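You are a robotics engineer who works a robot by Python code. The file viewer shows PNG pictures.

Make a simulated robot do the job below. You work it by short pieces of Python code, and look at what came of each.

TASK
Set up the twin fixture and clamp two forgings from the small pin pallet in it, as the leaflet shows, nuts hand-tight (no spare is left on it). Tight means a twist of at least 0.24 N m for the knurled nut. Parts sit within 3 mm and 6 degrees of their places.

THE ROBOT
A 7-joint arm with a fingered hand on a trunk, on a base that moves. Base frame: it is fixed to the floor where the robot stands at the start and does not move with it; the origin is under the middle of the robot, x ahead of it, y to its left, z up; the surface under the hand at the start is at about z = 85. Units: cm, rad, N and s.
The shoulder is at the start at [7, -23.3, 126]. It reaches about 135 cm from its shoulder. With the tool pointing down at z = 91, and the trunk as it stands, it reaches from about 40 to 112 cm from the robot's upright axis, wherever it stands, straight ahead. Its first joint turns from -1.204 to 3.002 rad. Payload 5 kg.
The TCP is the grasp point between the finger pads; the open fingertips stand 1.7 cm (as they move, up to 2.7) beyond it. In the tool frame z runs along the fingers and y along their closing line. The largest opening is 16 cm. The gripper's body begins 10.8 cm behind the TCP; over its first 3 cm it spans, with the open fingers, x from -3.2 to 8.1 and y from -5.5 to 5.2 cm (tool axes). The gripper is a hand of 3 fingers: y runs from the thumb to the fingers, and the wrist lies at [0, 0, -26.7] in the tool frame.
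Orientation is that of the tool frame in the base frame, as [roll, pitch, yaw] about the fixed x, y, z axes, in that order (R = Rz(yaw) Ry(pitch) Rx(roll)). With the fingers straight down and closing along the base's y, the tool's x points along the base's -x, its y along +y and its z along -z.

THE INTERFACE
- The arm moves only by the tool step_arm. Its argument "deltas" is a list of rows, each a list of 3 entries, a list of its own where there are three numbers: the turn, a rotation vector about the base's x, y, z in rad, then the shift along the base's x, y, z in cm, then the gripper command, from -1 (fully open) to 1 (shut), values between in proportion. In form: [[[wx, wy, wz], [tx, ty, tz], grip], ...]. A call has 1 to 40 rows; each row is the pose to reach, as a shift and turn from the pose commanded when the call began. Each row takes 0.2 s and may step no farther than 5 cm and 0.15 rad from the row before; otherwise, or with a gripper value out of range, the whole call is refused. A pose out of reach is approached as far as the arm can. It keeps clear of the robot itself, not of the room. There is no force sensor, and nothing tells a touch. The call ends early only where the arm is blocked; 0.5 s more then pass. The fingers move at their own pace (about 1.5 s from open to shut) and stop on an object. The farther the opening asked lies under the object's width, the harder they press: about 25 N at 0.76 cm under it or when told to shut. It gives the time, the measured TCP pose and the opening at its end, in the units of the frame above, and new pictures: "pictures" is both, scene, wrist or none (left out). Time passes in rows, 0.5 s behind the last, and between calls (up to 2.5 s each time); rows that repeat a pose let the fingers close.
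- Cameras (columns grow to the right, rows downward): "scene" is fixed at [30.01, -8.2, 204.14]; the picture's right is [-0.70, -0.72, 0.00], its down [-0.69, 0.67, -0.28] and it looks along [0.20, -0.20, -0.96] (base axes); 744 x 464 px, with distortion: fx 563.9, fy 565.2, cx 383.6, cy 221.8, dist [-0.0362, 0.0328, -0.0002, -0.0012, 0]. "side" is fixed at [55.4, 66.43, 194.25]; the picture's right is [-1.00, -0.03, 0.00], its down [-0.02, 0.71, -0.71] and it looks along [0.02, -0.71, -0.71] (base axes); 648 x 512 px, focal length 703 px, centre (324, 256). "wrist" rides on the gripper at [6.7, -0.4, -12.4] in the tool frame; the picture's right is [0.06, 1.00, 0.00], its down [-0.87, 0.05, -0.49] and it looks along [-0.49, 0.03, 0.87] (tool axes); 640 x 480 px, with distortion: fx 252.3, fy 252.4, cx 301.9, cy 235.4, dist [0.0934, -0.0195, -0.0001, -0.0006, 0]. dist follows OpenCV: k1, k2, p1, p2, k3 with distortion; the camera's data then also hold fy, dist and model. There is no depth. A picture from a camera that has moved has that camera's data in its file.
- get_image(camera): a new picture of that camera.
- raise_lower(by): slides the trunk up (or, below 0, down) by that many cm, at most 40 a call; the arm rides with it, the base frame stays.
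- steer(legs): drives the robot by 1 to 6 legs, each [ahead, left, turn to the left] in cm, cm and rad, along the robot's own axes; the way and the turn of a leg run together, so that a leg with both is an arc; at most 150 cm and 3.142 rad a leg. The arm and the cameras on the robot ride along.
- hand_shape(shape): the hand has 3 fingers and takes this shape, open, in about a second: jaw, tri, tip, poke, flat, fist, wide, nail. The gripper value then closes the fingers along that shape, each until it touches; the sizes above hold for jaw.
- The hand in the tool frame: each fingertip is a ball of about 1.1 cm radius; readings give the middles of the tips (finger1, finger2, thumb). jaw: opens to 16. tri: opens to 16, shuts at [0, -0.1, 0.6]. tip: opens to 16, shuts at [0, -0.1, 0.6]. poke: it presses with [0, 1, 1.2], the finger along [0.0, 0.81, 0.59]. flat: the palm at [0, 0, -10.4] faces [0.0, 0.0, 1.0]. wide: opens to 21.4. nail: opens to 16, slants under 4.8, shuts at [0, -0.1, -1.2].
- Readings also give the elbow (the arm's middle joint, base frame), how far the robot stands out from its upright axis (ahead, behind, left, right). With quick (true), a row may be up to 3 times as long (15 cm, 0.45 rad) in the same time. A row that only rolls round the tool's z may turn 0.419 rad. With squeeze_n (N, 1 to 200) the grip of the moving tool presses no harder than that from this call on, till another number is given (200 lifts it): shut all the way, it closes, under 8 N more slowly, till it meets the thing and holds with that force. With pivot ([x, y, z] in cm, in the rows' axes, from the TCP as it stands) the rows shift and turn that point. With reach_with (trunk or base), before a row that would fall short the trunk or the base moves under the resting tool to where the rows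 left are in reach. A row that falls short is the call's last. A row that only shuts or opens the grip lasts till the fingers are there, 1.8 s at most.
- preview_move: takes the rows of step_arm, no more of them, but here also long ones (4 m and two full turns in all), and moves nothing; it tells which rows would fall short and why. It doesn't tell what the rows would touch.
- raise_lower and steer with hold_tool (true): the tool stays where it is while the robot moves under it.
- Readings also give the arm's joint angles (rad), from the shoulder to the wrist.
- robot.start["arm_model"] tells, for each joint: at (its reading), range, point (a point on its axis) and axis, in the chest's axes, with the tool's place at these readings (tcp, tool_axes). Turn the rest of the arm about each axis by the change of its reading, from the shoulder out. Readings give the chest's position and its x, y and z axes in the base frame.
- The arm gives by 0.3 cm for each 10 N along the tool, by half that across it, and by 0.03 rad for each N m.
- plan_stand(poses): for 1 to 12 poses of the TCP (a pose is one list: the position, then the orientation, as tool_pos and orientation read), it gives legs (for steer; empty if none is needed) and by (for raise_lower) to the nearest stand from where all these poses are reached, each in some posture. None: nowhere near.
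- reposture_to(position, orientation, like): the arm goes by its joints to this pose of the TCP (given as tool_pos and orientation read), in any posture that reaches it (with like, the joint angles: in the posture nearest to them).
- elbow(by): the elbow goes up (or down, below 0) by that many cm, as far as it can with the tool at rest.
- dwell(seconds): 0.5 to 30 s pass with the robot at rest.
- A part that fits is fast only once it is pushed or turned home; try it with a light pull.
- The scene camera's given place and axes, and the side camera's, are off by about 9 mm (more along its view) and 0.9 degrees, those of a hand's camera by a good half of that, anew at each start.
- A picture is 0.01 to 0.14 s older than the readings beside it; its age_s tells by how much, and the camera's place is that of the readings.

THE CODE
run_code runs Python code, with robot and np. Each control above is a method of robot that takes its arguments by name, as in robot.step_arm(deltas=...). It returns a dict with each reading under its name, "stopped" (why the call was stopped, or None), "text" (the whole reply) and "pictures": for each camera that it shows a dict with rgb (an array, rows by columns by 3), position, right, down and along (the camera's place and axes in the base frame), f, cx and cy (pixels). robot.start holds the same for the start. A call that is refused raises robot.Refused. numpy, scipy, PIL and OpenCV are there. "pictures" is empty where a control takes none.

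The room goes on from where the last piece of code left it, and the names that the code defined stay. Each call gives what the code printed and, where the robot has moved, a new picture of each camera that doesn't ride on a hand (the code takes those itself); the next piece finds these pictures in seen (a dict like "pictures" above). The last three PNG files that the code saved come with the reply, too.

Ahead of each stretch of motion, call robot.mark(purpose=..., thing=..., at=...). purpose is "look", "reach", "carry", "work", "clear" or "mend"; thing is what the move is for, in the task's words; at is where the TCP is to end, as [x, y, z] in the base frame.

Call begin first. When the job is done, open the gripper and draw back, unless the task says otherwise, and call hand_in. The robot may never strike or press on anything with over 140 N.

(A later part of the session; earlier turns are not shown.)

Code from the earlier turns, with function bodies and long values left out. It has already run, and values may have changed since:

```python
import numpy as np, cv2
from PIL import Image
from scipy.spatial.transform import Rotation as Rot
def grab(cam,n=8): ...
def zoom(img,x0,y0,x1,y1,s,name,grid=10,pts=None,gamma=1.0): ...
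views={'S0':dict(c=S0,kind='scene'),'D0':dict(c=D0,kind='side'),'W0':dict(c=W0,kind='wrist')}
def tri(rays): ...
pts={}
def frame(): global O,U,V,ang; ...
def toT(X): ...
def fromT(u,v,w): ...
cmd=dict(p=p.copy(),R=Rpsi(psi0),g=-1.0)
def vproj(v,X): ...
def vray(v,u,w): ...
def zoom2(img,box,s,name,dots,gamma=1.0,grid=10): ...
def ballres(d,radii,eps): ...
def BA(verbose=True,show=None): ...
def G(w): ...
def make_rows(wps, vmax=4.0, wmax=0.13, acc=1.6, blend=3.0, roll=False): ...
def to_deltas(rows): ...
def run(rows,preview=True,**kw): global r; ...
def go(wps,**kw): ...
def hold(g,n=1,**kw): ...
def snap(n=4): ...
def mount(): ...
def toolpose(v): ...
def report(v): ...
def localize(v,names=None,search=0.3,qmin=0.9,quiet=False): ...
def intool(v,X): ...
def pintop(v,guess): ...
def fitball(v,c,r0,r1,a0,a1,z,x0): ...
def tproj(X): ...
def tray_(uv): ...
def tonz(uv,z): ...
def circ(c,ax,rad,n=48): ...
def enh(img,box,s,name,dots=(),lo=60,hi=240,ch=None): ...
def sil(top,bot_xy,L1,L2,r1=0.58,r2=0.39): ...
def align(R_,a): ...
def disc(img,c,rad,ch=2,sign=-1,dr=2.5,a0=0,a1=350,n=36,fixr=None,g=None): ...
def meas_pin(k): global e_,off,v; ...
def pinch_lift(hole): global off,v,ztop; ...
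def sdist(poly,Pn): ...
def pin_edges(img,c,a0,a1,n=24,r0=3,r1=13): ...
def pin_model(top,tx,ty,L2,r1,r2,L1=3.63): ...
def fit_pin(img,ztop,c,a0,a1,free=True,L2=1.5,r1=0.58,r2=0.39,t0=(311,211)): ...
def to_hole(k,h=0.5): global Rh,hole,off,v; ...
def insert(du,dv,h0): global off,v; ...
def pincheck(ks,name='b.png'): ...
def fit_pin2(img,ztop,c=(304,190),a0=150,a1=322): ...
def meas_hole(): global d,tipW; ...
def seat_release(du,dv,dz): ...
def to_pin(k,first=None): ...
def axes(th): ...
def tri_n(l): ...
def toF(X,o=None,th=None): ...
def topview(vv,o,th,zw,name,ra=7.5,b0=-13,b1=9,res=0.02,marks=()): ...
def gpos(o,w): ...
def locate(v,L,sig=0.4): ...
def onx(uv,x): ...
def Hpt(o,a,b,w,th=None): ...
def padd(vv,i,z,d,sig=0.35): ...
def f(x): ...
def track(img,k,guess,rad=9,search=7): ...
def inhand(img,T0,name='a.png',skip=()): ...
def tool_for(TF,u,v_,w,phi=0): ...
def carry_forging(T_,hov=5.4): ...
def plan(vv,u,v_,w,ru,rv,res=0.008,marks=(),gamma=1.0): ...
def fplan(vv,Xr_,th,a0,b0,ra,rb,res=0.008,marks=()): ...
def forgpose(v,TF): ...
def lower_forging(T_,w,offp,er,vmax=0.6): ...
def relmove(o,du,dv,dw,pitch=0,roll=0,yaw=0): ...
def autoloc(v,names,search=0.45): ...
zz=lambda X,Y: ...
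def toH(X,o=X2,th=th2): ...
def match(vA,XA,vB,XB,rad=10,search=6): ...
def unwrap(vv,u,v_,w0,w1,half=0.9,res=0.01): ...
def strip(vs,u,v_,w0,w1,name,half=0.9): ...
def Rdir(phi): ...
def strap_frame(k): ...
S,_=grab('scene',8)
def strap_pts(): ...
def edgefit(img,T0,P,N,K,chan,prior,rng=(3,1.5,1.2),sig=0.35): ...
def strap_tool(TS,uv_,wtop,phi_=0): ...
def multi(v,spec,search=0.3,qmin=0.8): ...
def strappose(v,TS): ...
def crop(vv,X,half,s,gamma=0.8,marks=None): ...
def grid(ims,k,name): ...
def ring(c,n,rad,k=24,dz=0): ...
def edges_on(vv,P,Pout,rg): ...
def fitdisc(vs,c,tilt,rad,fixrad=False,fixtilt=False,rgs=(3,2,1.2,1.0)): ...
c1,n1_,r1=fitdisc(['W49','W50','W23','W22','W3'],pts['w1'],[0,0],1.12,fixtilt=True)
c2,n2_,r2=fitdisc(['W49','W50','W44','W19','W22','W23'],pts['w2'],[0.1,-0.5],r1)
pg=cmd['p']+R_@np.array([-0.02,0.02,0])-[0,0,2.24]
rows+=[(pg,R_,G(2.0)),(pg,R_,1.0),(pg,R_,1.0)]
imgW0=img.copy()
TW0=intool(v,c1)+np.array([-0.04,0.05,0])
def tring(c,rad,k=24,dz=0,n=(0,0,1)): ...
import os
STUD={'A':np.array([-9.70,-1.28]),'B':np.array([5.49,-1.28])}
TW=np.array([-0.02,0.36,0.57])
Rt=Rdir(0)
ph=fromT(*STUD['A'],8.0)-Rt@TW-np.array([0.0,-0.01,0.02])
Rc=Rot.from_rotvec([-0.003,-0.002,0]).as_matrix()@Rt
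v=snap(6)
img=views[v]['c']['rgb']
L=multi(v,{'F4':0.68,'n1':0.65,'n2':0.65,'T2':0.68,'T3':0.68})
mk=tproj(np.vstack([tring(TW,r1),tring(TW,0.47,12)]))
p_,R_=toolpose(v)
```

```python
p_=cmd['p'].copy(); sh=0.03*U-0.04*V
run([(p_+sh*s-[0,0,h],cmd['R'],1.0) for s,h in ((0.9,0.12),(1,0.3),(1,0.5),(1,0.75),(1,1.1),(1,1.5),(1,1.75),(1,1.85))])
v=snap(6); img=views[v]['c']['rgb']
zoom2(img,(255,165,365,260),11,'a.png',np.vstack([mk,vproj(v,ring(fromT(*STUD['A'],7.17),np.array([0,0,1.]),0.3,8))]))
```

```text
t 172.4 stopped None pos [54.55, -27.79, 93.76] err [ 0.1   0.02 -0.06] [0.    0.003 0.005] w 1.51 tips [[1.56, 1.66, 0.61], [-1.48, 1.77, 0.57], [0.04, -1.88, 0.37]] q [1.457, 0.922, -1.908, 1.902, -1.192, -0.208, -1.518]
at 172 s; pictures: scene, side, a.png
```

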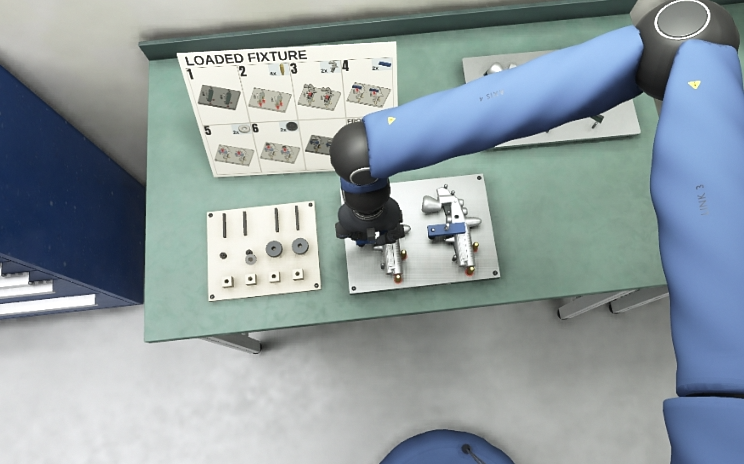

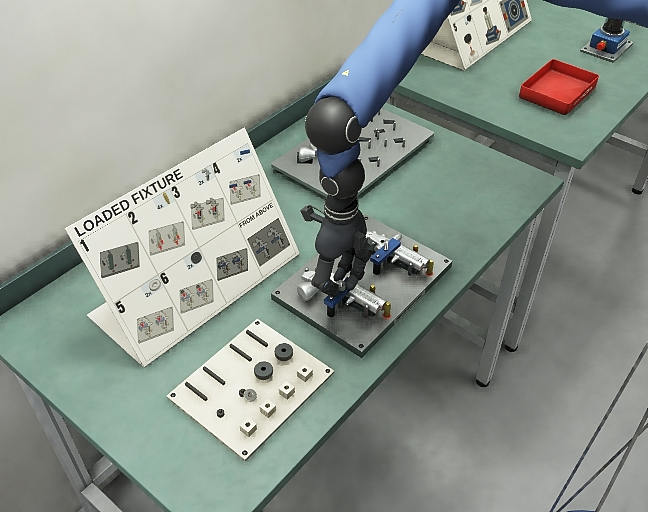

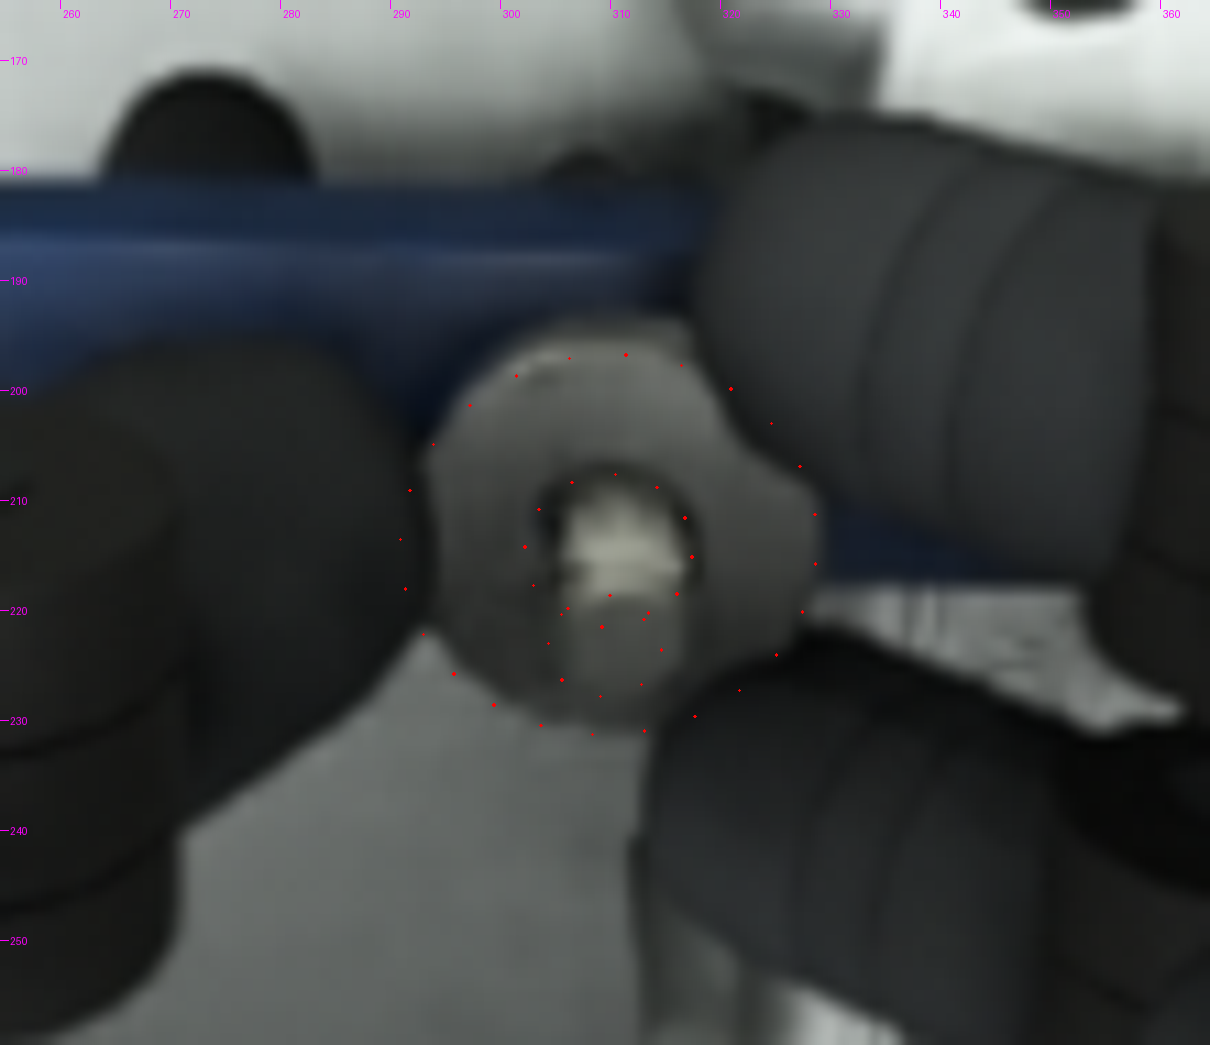

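```python
p_=cmd['p'].copy(); R_=cmd['R']
robot.mark(purpose='clear',thing='washer',at=[float(p_[0]),float(p_[1]),float(O[2]+11)])
rows=[(p_,R_,G(2.8))]; c0=dict(cmd); cmd['g']=G(2.8)
rows+=make_rows([(np.r_[p_[:2],O[2]+9.6],R_,G(2.8)),(fromT(-13,-1.4,11.0),R_,G(3.5))],vmax=2.2,acc=0.8,blend=1.0); cmd.update(c0)
run(rows,squeeze_n=200)
phi2=np.arctan2(n2_@U,-(n2_@V)); print(np.degrees(phi2))
ph=c2.copy(); ph[2]=O[2]+4.5
robot.mark(purpose='reach',thing='second washer',at=[float(ph[0]),float(ph[1]),float(O[2]+0.5)])
r=robot.hand_shape(shape='nail'); cmd['g']=-1.0; print(r['text'])
RN=Rot.from_rotvec([-0.002,-0.004,-0.003]).as_matrix()@Rdir(phi2)
go([(ph+[0,0,5.5]+5*U,RN,G(3.4)),(ph+[0,0,1.5],RN,G(3.4)),(ph,RN,G(3.4))],vmax=3.2,acc=0.8,blend=2.0)
v=snap(6); img=views[v]['c']['rgb']
L=multi(v,{'T1':0.68,'T2':0.68,'T3':0.68,'T4':0.68,'n2':0.65}); off=locate(v,L,0.3)
Image.fromarray(img).resize((1280,960),Image.BICUBIC).save('a.png')
zoom(img,200,140,420,300,6,'b.png',gamma=0.6)
D,_=grab('side',8); views['Dx']=dict(c=D,kind='side')
uv=vproj('Dx',ph)[0]
zoom(D['rgb'],int(uv[0])-50,int(uv[1])-55,int(uv[0])+50,int(uv[1])+35,11,'c.png',gamma=0.6)
```

```text
t 175.0 stopped None pos [56.18, -25.47, 98.15] err [-0.05 -0.03  0.03] [0.001 0.001 0.003] w 3.63 tips [[1.53, 2.85, 0.64], [-1.52, 2.78, 0.59], [0.0, -2.95, 0.43]] q [1.517, 0.888, -1.887, 1.916, -1.246, -0.161, -1.463]
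12.846795514022157
clock: 175.9
tool_pos: [56.19, -25.45, 98.13]
orientation: [3.141, -0.002, -0.669]
gripper_width: 15.89
shape: nail
fingertips: [[1.37, 8.93, 0.59], [-1.43, 8.85, 0.65], [-0.09, -8.98, 0.63]]
joint angles: [1.517, 0.888, -1.887, 1.916, -1.246, -0.161, -1.463]
elbow: [34.32, -58.59, 148.08]
trunk travel left (down, up): [-90.7, 3.3]
robot x, y, heading: [-11.23, 6.14, -0.003]
stands out: [75.7, 28.0, 28.0, 74.6]
chest position: [-10.28, 5.27, 151.79]
chest axes: [[1.0, -0.0014, -0.0042], [0.0014, 1.0, 0.0047], [0.0042, -0.0047, 1.0]]
t 179.0 stopped None pos [70.17, -6.56, 91.73] err [-0.06  0.13  0.11] [0.    0.004 0.001] w 3.44 tips [[1.47, 2.74, -1.3], [-1.5, 2.68, -1.16], [-0.02, -3.09, -1.36]] q [1.454, 0.456, -1.894, 1.48, -1.189, -0.08, -1.663]
T2 0.95 [570.6  70.6] [ 2.3 -2.9]; T3 0.98 [416.3 285.8] [ 1.2 -3.8]; T4 0.83 [179.4 237.4] [-4.5  3.5]; n2 0.84 [454.7 215.3] [4.6 1.7]; 
res [-0.   0.1] [ 0.002  0.001 -0.001 -0.074  0.051 -0.018]
W59 tool [70.21 -6.62 91.7 ] minus cmd [-0.01  0.07  0.07] [0.0005 0.0036 0.0001] minus reading [ 0.04 -0.06 -0.03]
at 179 s; pictures: scene, side, a.png, b.png, c.png
```

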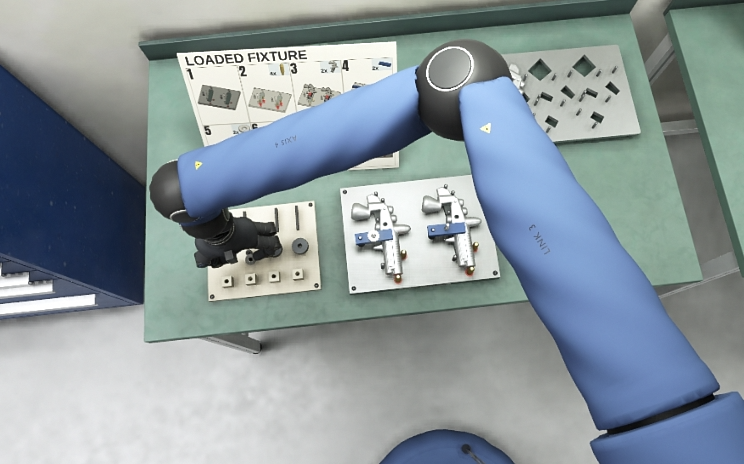

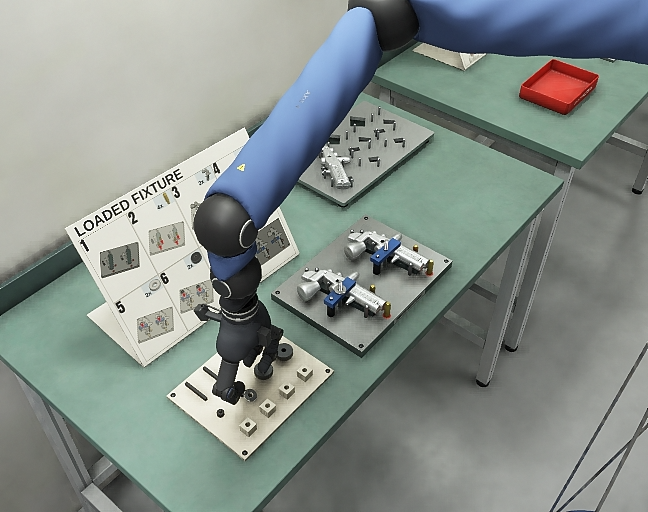

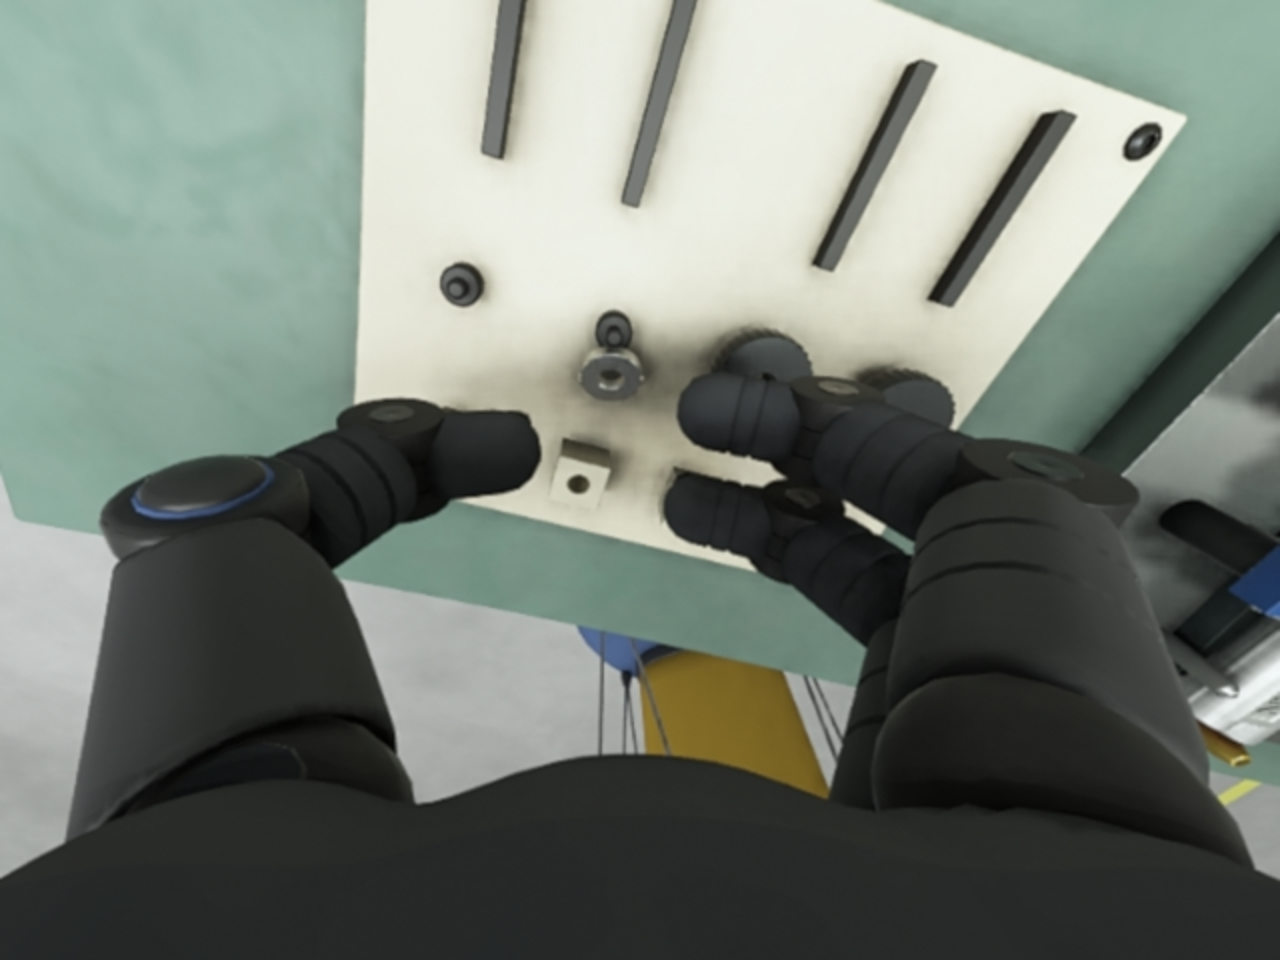

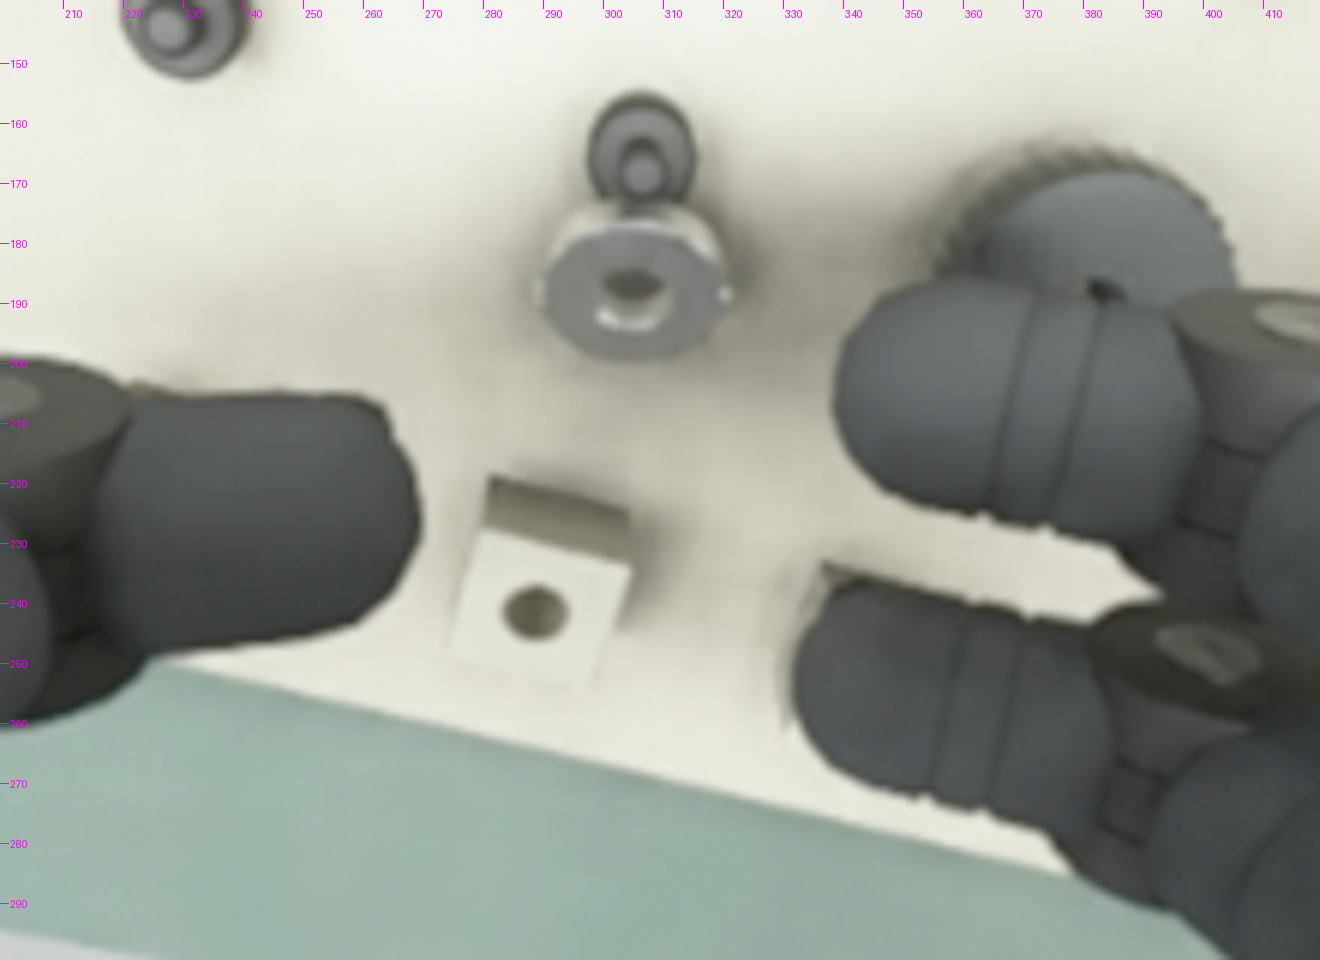

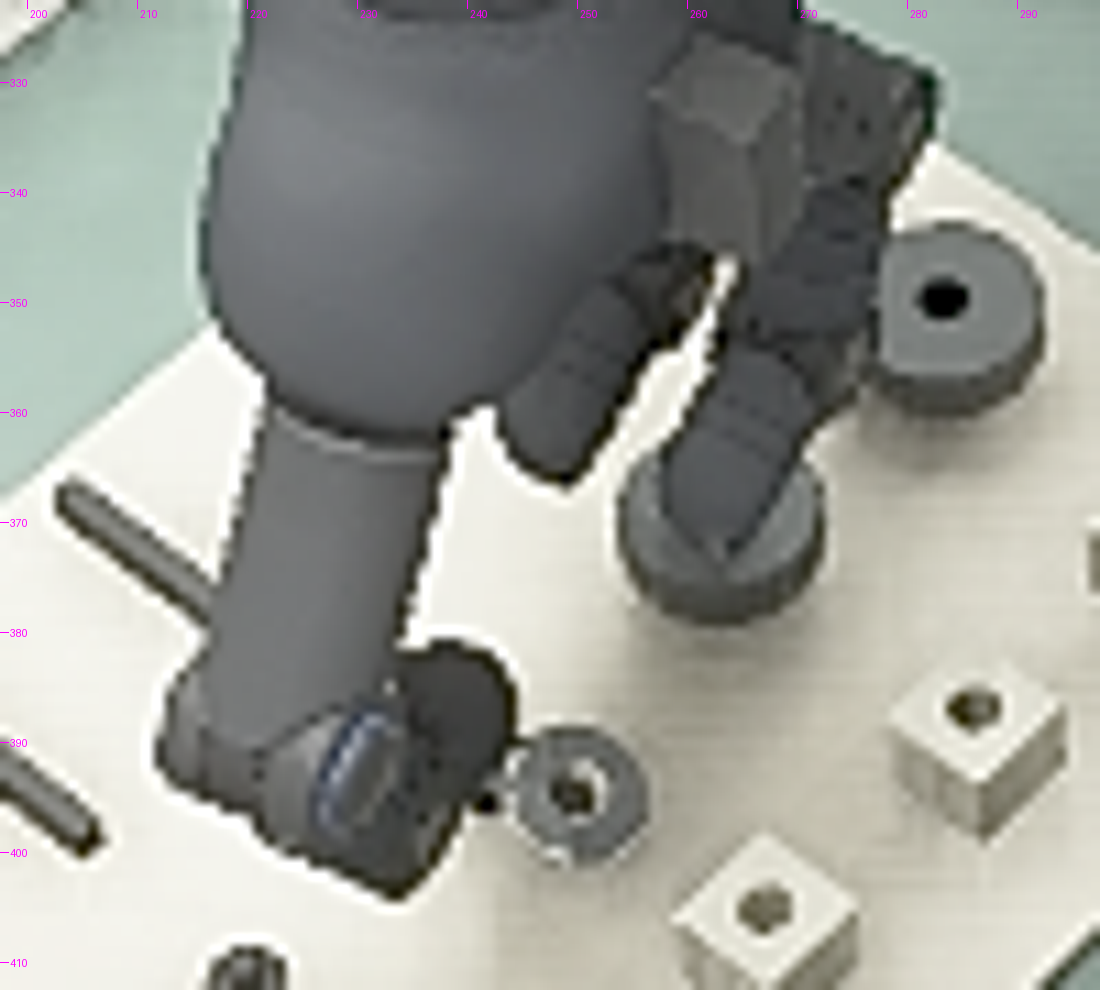

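```python
v=snap(16); img=views[v]['c']['rgb']; views[v]['e']=views['W59']['e'].copy()
def stretch(im,lo,hi): return np.clip((im.astype(float)-lo)/(hi-lo)*255,0,255).astype(np.uint8)
zoom(stretch(img,10,110),160,185,280,270,10,'a.png')
zoom(stretch(img,10,110),325,175,445,300,9,'b.png')
def tonx(u,w,x):
    a=tonz(u,w,0.0); b=tonz(u,w,-5.0); return a+(b-a)*(x-a[0])/(b[0]-a[0])
print('thumb knuckle',tonx(196,207,1.28).round(2),'f1 knuckle',tonx(418,193,2.55).round(2),'f2 knuckle',tonx(401,248,-0.45).round(2))
for x in (0.4,0.6,0.8,1.0): print(x,tonx(263,207,x).round(2))
print(tproj(np.array(r['fingertips'])))
S,_=grab('scene',12); views['Sx']=dict(c=S,kind='scene'); uv=vproj('Sx',ph)[0]
zoom(S['rgb'],int(uv[0])-50,int(uv[1])-40,int(uv[0])+50,int(uv[1])+35,11,'c.png',gamma=0.6)
```

```text
Traceback (most recent call last):
  File "code118", line 7, in <module>
    print('thumb knuckle',tonx(196,207,1.28).round(2),'f1 knuckle',tonx(418,193,2.55).round(2),'f2 knuckle',tonx(401,248,-0.45).round(2))
                          ~~~~^^^^^^^^^^^^^^
  File "code118", line 6, in tonx
    a=tonz(u,w,0.0); b=tonz(u,w,-5.0); return a+(b-a)*(x-a[0])/(b[0]-a[0])
TypeError: tonz() takes 2 positional arguments but 3 were given
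at 179 s; pictures: a.png, b.png
```

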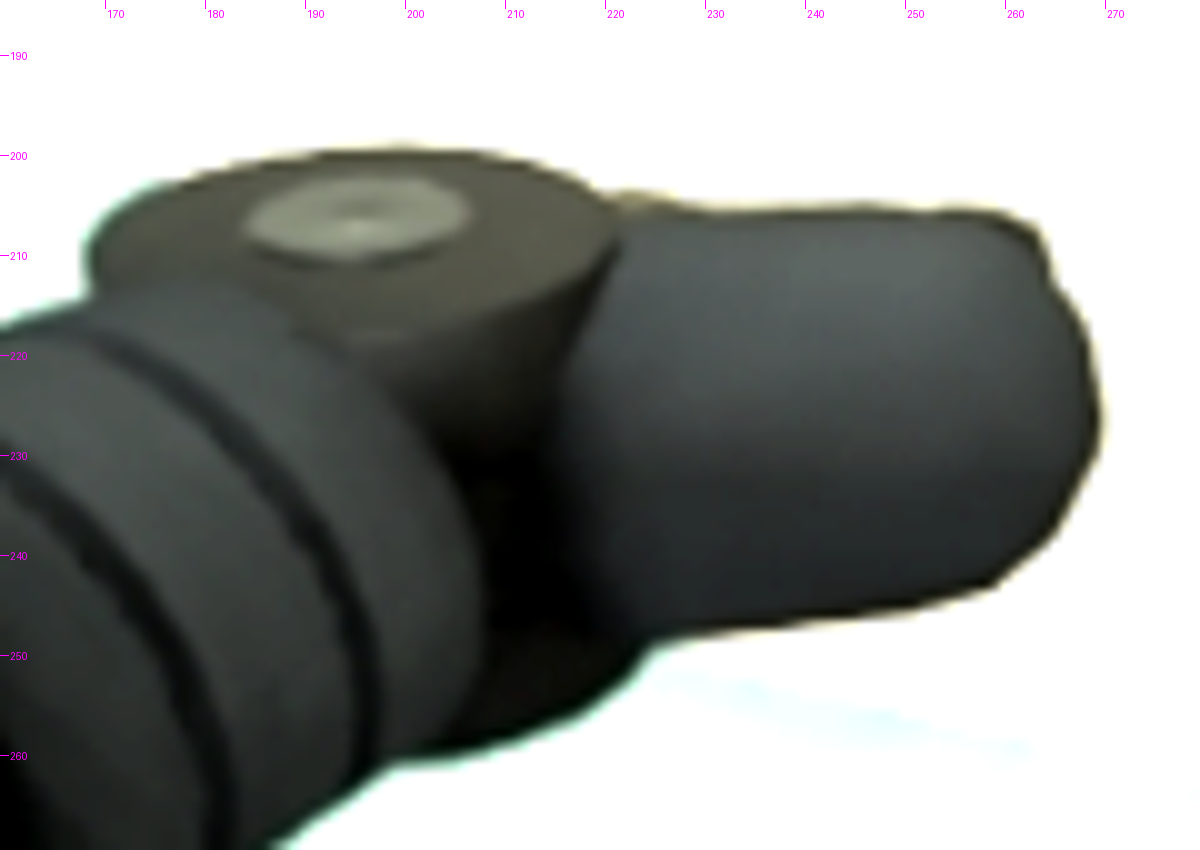

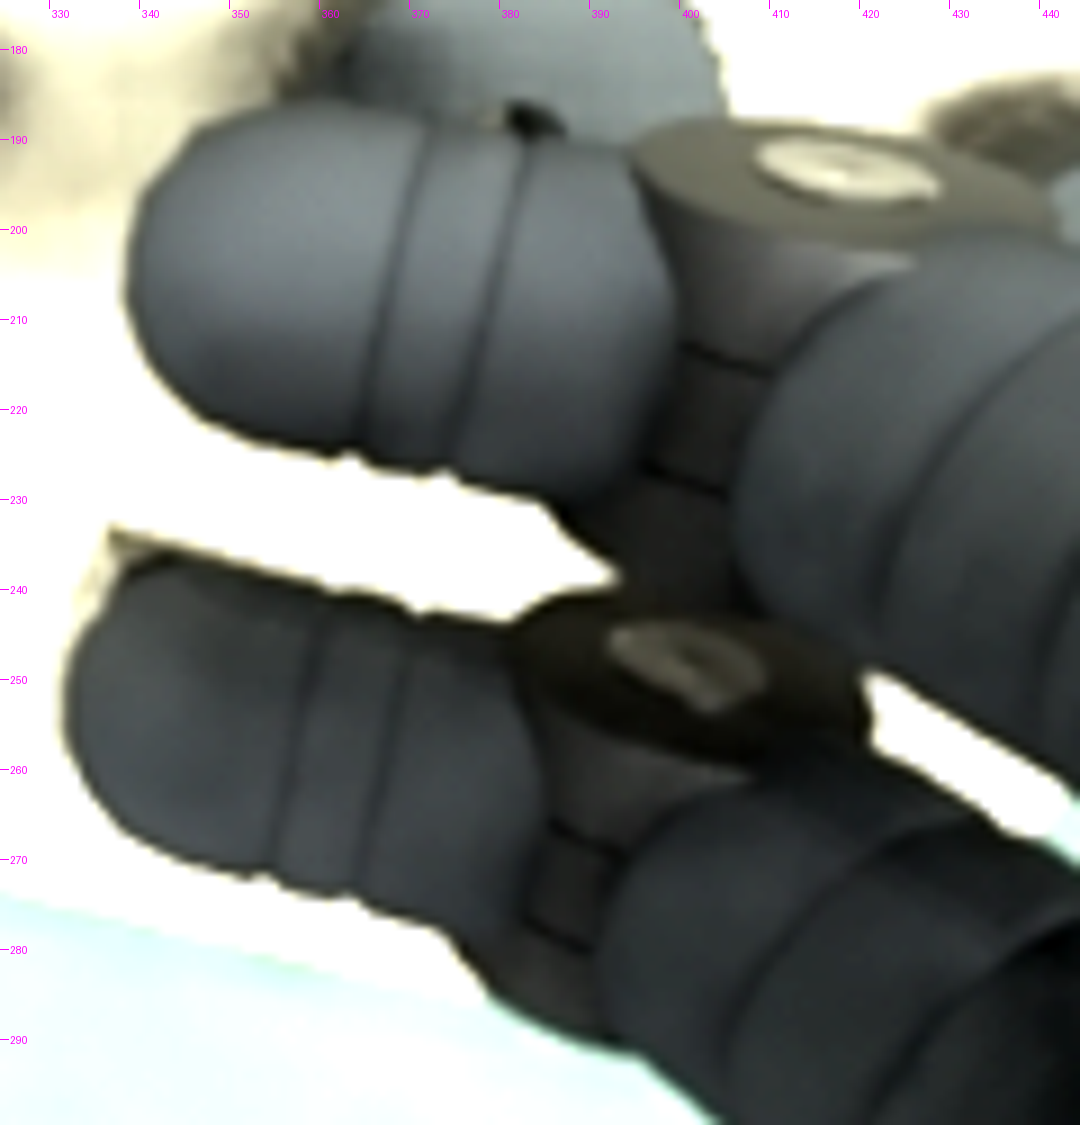

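```python
def tonx(u,w,x):
    a=tonz((u,w),0.0); b=tonz((u,w),-5.0); return a+(b-a)*(x-a[0])/(b[0]-a[0])
print('thumb knuckle',tonx(195.3,206.3,1.28).round(2),'f1 knuckle',tonx(418.5,193.4,2.6).round(2),'f2 knuckle',tonx(401,248.3,-0.4).round(2))
for x in (0.3,0.5,0.7,0.9): print(x,tonx(263,207.3,x).round(2), tonx(338.5,236.5,x-1.5).round(2))
print(tproj(np.array(r['fingertips'])))
S,_=grab('scene',12); views['Sx']=dict(c=S,kind='scene'); uv=vproj('Sx',ph)[0]
zoom(S['rgb'],int(uv[0])-50,int(uv[1])-40,int(uv[0])+50,int(uv[1])+35,11,'c.png',gamma=0.6)
# earlier jaw-shape pictures: thumb outline
grid([stretch(cv2.resize(views[k]['c']['rgb'][175:255,x0:x0+100],None,fx=6,fy=6,interpolation=cv2.INTER_CUBIC),10,140) for k,x0 in (('W54',205),('W44',160),('W55',215),('W1',110))],2,'a.png')
```

```text
thumb knuckle [[1.28 1.28 1.28]] f1 knuckle [[2.6 2.6 2.6]] f2 knuckle [[-0.4 -0.4 -0.4]]
0.3 [[0.3 0.3 0.3]] [[-1.2 -1.2 -1.2]]
0.5 [[0.5 0.5 0.5]] [[-1. -1. -1.]]
0.7 [[0.7 0.7 0.7]] [[-0.8 -0.8 -0.8]]
0.9 [[0.9 0.9 0.9]] [[-0.6 -0.6 -0.6]]
[[358.46606308 206.51713894]
 [348.01681029 252.27874935]
 [247.60177047 225.90698839]]
at 179 s; pictures: c.png, a.png
```

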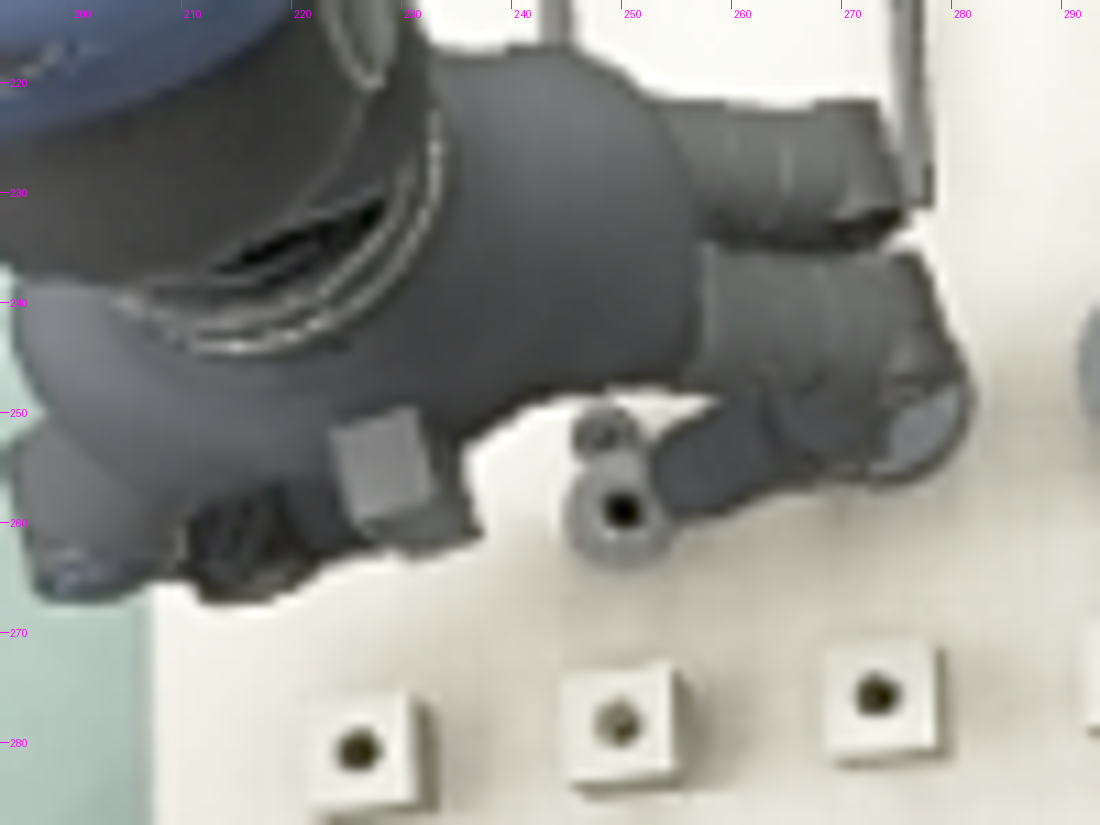

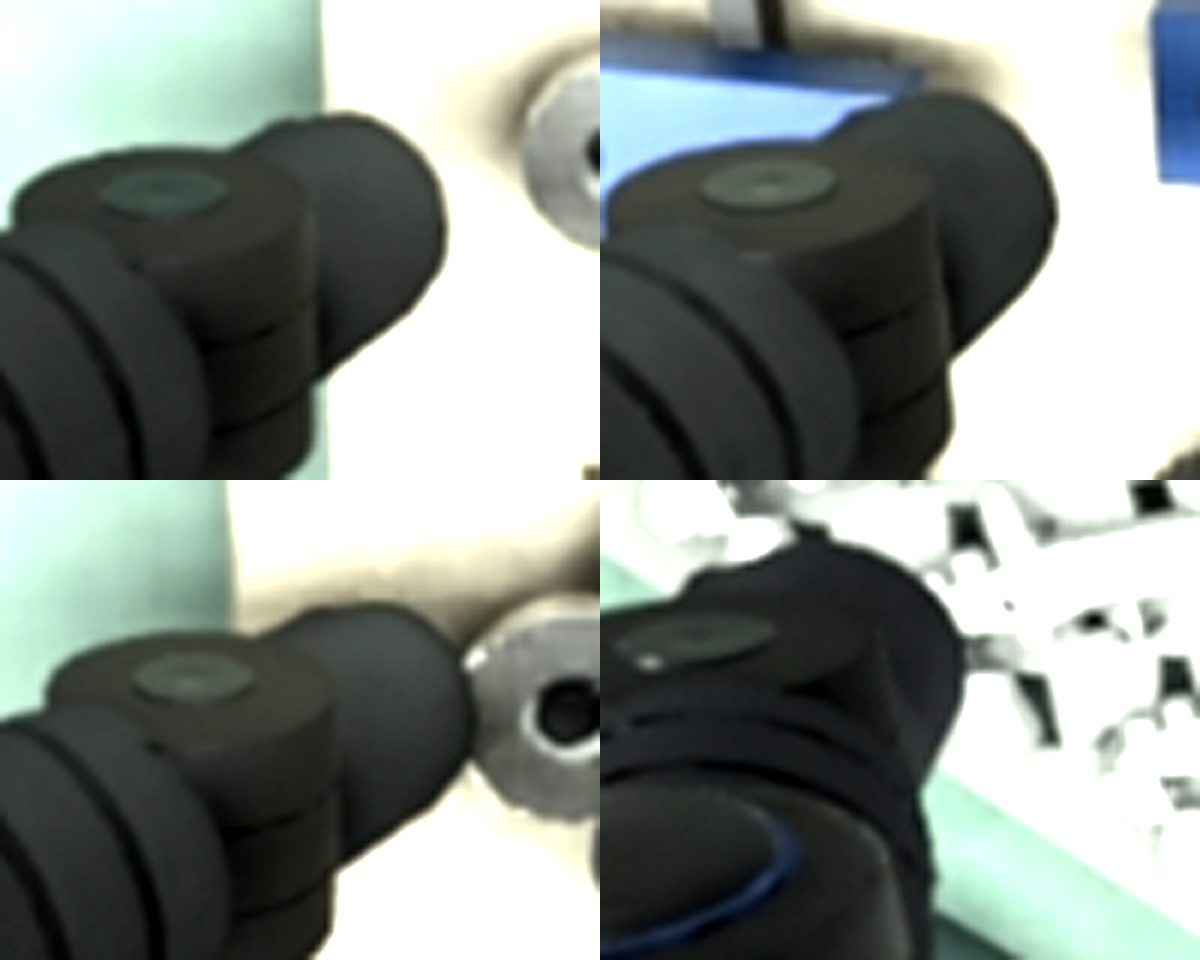

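```python
def tonx(u,w,x):
    a=tonz((u,w),0.0)[0]; b=tonz((u,w),-5.0)[0]; return a+(b-a)*(x-a[0])/(b[0]-a[0])
print('thumb knuckle',tonx(195.3,206.3,1.28).round(2),'f1 knuckle',tonx(418.5,193.4,2.6).round(2),'f2 knuckle',tonx(401,248.3,-0.4).round(2))
for x in (0.3,0.5,0.7,0.9): print(x,tonx(263,207.3,x).round(2), tonx(338.5,236.5,x-1.5).round(2))
print('jaw W54 knuckle',tonx(205+163/6-.5,175+194/6-.5,1.28).round(2),[tonx(205+285/6-.5,175+119/6-.5,x).round(2) for x in (0.3,0.5,0.7,0.9)],views['W54']['c']['r']['fingertips'][2])
print('jaw W44 knuckle',tonx(160+169/6-.5,175+183/6-.5,1.28).round(2),[tonx(160+250/6-.5,175+113/6-.5,x).round(2) for x in (0.3,0.5,0.7,0.9)],views['W44']['c']['r']['fingertips'][2])
print('jaw W1 knuckle',tonx(110+95/6-.5,175+162/6-.5,1.28).round(2),[tonx(110+100/6-.5,175+90/6-.5,x).round(2) for x in (0.3,0.5,0.7,0.9)])
print(robot.start.keys())
```

```text
thumb knuckle [ 1.28 -5.39 -2.1 ] f1 knuckle [ 2.6   5.22 -2.05] f2 knuckle [-0.4   5.14 -2.19]
0.3 [ 0.3  -2.5   0.53] [-1.2   2.24  0.13]
0.5 [ 0.5  -2.44  0.08] [-1.    2.17 -0.23]
0.7 [ 0.7  -2.38 -0.38] [-0.8   2.1  -0.58]
0.9 [ 0.9  -2.32 -0.83] [-0.6   2.02 -0.94]
jaw W54 knuckle [ 1.28 -3.72 -1.88] [array([ 0.3 , -3.5 ,  2.55]), array([ 0.5 , -3.4 ,  2.03]), array([ 0.7 , -3.31,  1.51]), array([ 0.9 , -3.22,  0.99])] [-0.04, -2.72, 0.54]
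jaw W44 knuckle [ 1.28 -5.77 -2.  ] [array([ 0.3 , -6.65,  2.11]), array([ 0.5 , -6.45,  1.6 ]), array([ 0.7 , -6.26,  1.1 ]), array([ 0.9 , -6.06,  0.59])] [0.0, -5.31, 0.49]
jaw W1 knuckle [ 1.28 -8.53 -2.08] [array([  0.3 , -10.97,   1.85]), array([  0.5 , -10.64,   1.35]), array([  0.7 , -10.3 ,   0.86]), array([ 0.9 , -9.97,  0.36])]
dict_keys(['stopped', 'text', 'clock', 'tool_pos', 'orientation', 'gripper_width', 'shape', 'fingertips', 'joint angles', 'elbow', 'trunk travel left (down, up)', 'robot x, y, heading', 'stands out', 'chest position', 'chest axes', 'pictures', 'arm_model'])
at 179 s; pictures: none, as the robot has not moved
```

```python
a=plan('W49',-37,-2.5,0.6,8,6,res=0.015); Image.fromarray(a).save('a.png')
st2=toT(tri([vray('W22',*(vproj('W22',c2+0.5*V)[0]+np.array([(68-192)/6,(995-768-192)/6]))),vray('W49',*(vproj('W49',c2+0.5*V)[0]+np.array([(174-192)/6,(140-192)/6]))),vray('W59',306.1,168.3)])); print('peg top',st2.round(2))
print([toT(pts[k]).round(2) for k in ('p1','p2','p3','p4')])
```

```text
peg top [-36.77  -0.47  -0.02]
[array([-41.39,  -6.49,   4.27]), array([-36.4 ,  -6.48,   4.27]), array([-31.44,  -6.49,   4.27]), array([-26.46,  -6.48,   4.27])]
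at 179 s; pictures: a.png
```

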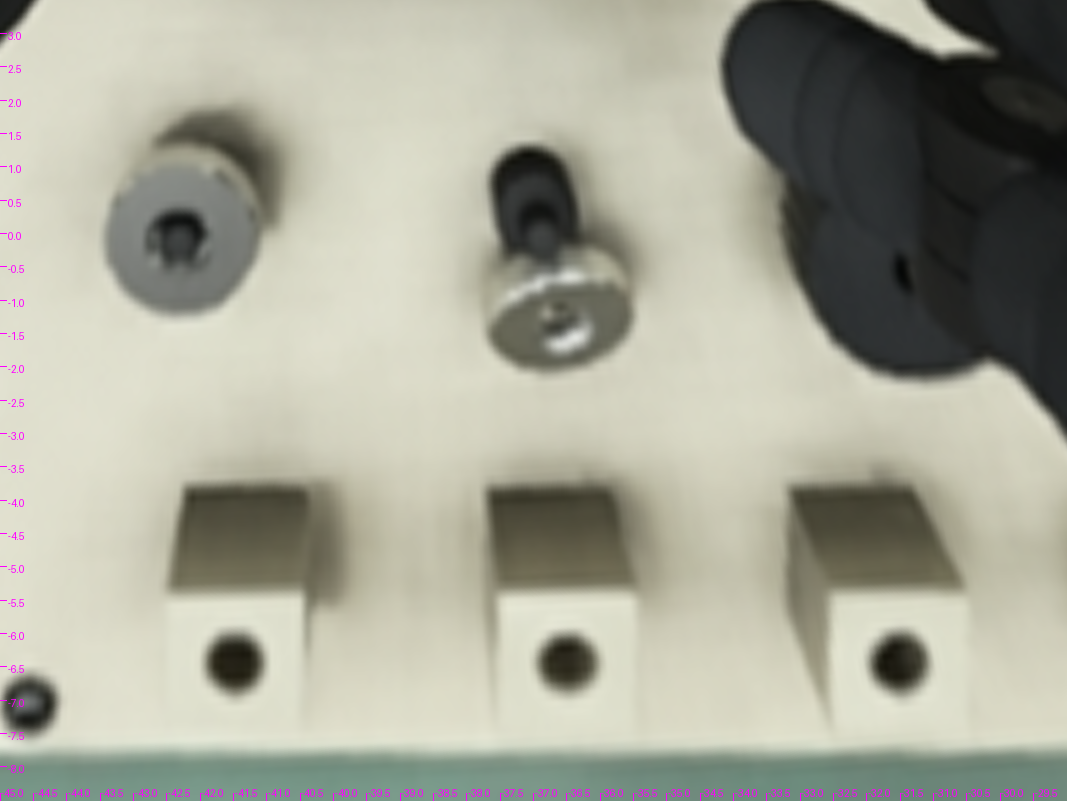

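```python
def sd_cyl(P,c,r_,h):
    dr=np.hypot(P[...,0]-c[0],P[...,1]-c[1])-r_; dz=P[...,2]-h
    return np.hypot(np.maximum(dr,0),np.maximum(dz,0))+np.minimum(np.maximum(dr,dz),0)
def sd_box(P,c,hu,hv,h):
    d=np.stack([abs(P[...,0]-c[0])-hu,abs(P[...,1]-c[1])-hv,P[...,2]-h],-1); return np.linalg.norm(np.maximum(d,0),axis=-1)+np.minimum(d.max(-1),0)
OBS={'n1':lambda P:sd_cyl(P,(-31.17,-0.47),1.8,1.87),'n2':lambda P:sd_cyl(P,(-25.56,-0.47),1.8,1.87)}
for nm,c in (('st1',(-42.37,-0.48)),('st2',(-36.77,-0.47))):
    OBS[nm]=lambda P,c=c:np.minimum(sd_cyl(P,c,0.62,0.8),sd_cyl(P,c,0.28,1.22))
for i,u in enumerate((-41.4,-36.4,-31.44,-26.46)): OBS['h%d'%i]=lambda P,u=u:sd_box(P,(u,-6.48),1.06,1.06,1.78)
for i,u in enumerate((-41.9,-37.45,-30.5,-26.0)): OBS['r%d'%i]=lambda P,u=u:sd_box(P,(u,6.17),0.27,2.72,0.83)
def digit(x,yt,sgn,thumb):
    # spheres (x,y,h,r) of one digit in nail shape, nails on the tray
    r_=1.2 if thumb else 1.07; h0=1.46 if thumb else 1.36; ko,ku=(2.3,0.77) if thumb else (2.45,0.87)
    S=[(x,sgn*(yt+ko*t),h0+ku*t,r_+(0.1 if thumb else 0.05)*t) for t in np.linspace(0,1,6)]
    S+=[(x,sgn*(yt+ko+1.6*t),h0+ku+3*t,r_+0.1) for t in (0.3,0.6)]
    e=0.63 if thumb else 0.55
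    S+=[(x+dx,sgn*(yt-e+t*0.95),0.05+t*0.32,0.05) for dx in(-0.5,0,0.5) for t in (0,0.5,1.0,1.5)]
    return np.array(S)
def clear(P,phi,side,detail=False):
    # tool y at angle phi; washer at tool x=0.75*side; tool x = y turned +90 deg (z down)
    ey=np.array([np.cos(phi),np.sin(phi)]); ex=np.array([-np.sin(phi),np.cos(phi)]); T=np.array(P)-0.75*side*ex
    parts={'th':np.vstack([digit(0,y,-1,True) for y in (2.2,1.7)]),'f':np.vstack([digit(1.5*side,y,1,False) for y in (2.1,1.6)]),'idle':digit(-1.5*side,2.1,1,False)}
    out={}
    for k,S in parts.items():
        Q=np.c_[T+S[:,:1]*ex+S[:,1:2]*ey,S[:,2]]
        for o_,f in OBS.items(): out[(k,o_)]=(f(Q)-S[:,3]).min()
    if detail: return sorted([(round(d,2),k) for k,d in out.items()])[:5]
    return min(out.values())
print(Rdir(0)[:,0],V)
res=[]
for u in np.arange(-40.5,-33.9,0.5):
    for v_ in np.arange(-4.25,1.1,0.5):
        if min(f(np.array([u,v_,0.2])) for f in OBS.values())<1.17: continue
        b=max((clear((u,v_),np.radians(p),s),p,s) for p in range(0,360,6) for s in(1,-1))
        res.append((round(np.hypot(u+36.4,v_+2.1),2),u,v_,round(b[0],2),b[1],b[2]))
for x in sorted(res):
    if x[3]>0.05: print(x)
```

```text
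[ 0.78234538 -0.62284485  0.        ] [ 0.78234538 -0.62284485  0.        ]
(np.float64(0.62), np.float64(-37.0), np.float64(-2.25), np.float64(0.17), 168, -1)
(np.float64(0.88), np.float64(-37.0), np.float64(-2.75), np.float64(0.07), 162, 1)
(np.float64(1.28), np.float64(-37.5), np.float64(-2.75), np.float64(0.41), 162, 1)
(np.float64(1.3), np.float64(-37.0), np.float64(-3.25), np.float64(0.19), 168, 1)
(np.float64(1.59), np.float64(-37.5), np.float64(-3.25), np.float64(0.33), 162, 1)
(np.float64(1.61), np.float64(-38.0), np.float64(-2.25), np.float64(0.07), 162, 1)
(np.float64(1.73), np.float64(-38.0), np.float64(-2.75), np.float64(0.44), 162, 1)
(np.float64(1.76), np.float64(-37.0), np.float64(-3.75), np.float64(0.24), 168, 1)
(np.float64(1.97), np.float64(-38.0), np.float64(-3.25), np.float64(0.26), 156, 1)
(np.float64(1.98), np.float64(-37.5), np.float64(-3.75), np.float64(0.06), 168, 1)
(np.float64(2.13), np.float64(-38.5), np.float64(-1.75), np.float64(0.08), 156, -1)
(np.float64(2.2), np.float64(-38.5), np.float64(-2.75), np.float64(0.23), 162, 1)
(np.float64(2.27), np.float64(-38.5), np.float64(-1.25), np.float64(0.21), 156, -1)
(np.float64(2.39), np.float64(-38.5), np.float64(-3.25), np.float64(0.21), 156, 1)
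(np.float64(2.65), np.float64(-34.5), np.float64(-0.25), np.float64(0.07), 108, -1)
(np.float64(2.68), np.float64(-39.0), np.float64(-2.75), np.float64(0.3), 156, 1)
(np.float64(2.74), np.float64(-39.0), np.float64(-1.25), np.float64(0.14), 156, -1)
(np.float64(2.74), np.float64(-35.0), np.float64(0.25), np.float64(0.43), 114, -1)
(np.float64(2.93), np.float64(-39.0), np.float64(-0.75), np.float64(0.08), 162, -1)
(np.float64(3.01), np.float64(-38.5), np.float64(-4.25), np.float64(0.07), 96, -1)
(np.float64(3.02), np.float64(-34.5), np.float64(0.25), np.float64(0.27), 114, -1)
(np.float64(3.1), np.float64(-39.5), np.float64(-2.25), np.float64(0.15), 162, 1)
(np.float64(3.15), np.float64(-38.5), np.float64(0.25), np.float64(0.19), 60, -1)
(np.float64(3.17), np.float64(-39.5), np.float64(-2.75), np.float64(0.12), 30, -1)
(np.float64(3.18), np.float64(-35.0), np.float64(0.75), np.float64(0.35), 120, -1)
(np.float64(3.19), np.float64(-39.0), np.float64(-0.25), np.float64(0.18), 84, 1)
(np.float64(3.38), np.float64(-39.5), np.float64(-0.75), np.float64(0.08), 90, 1)
(np.float64(3.5), np.float64(-39.0), np.float64(0.25), np.float64(0.35), 78, 1)
(np.float64(3.54), np.float64(-38.5), np.float64(0.75), np.float64(0.3), 234, -1)
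(np.float64(3.61), np.float64(-39.5), np.float64(-0.25), np.float64(0.14), 66, -1)
(np.float64(3.66), np.float64(-40.0), np.float64(-2.75), np.float64(0.3), 24, -1)
(np.float64(3.7), np.float64(-40.0), np.float64(-1.25), np.float64(0.09), 96, 1)
(np.float64(3.73), np.float64(-34.0), np.float64(0.75), np.float64(0.23), 84, -1)
(np.float64(3.78), np.float64(-40.0), np.float64(-3.25), np.float64(0.15), 30, -1)
(np.float64(3.84), np.float64(-40.0), np.float64(-0.75), np.float64(0.1), 96, 1)
(np.float64(3.86), np.float64(-39.0), np.float64(0.75), np.float64(0.3), 120, -1)
(np.float64(3.89), np.float64(-39.5), np.float64(0.25), np.float64(0.2), 108, -1)
(np.float64(4.05), np.float64(-40.0), np.float64(-0.25), np.float64(0.14), 114, 1)
(np.float64(4.11), np.float64(-40.5), np.float64(-1.75), np.float64(0.2), 30, 1)
(np.float64(4.15), np.float64(-40.5), np.float64(-2.75), np.float64(0.24), 24, -1)
(np.float64(4.19), np.float64(-40.5), np.float64(-1.25), np.float64(0.23), 24, 1)
(np.float64(4.19), np.float64(-40.0), np.float64(-4.25), np.float64(0.06), 96, 1)
(np.float64(4.21), np.float64(-39.5), np.float64(0.75), np.float64(0.36), 66, 1)
(np.float64(4.26), np.float64(-40.5), np.float64(-3.25), np.float64(0.29), 30, -1)
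(np.float64(4.3), np.float64(-40.0), np.float64(0.25), np.float64(0.31), 108, -1)
(np.float64(4.5), np.float64(-40.5), np.float64(-0.25), np.float64(0.09), 108, 1)
(np.float64(4.59), np.float64(-40.0), np.float64(0.75), np.float64(0.35), 60, 1)
(np.float64(4.73), np.float64(-40.5), np.float64(0.25), np.float64(0.23), 120, 1)
(np.float64(4.99), np.float64(-40.5), np.float64(0.75), np.float64(0.15), 108, -1)
at 179 s; pictures: none, as the robot has not moved
```

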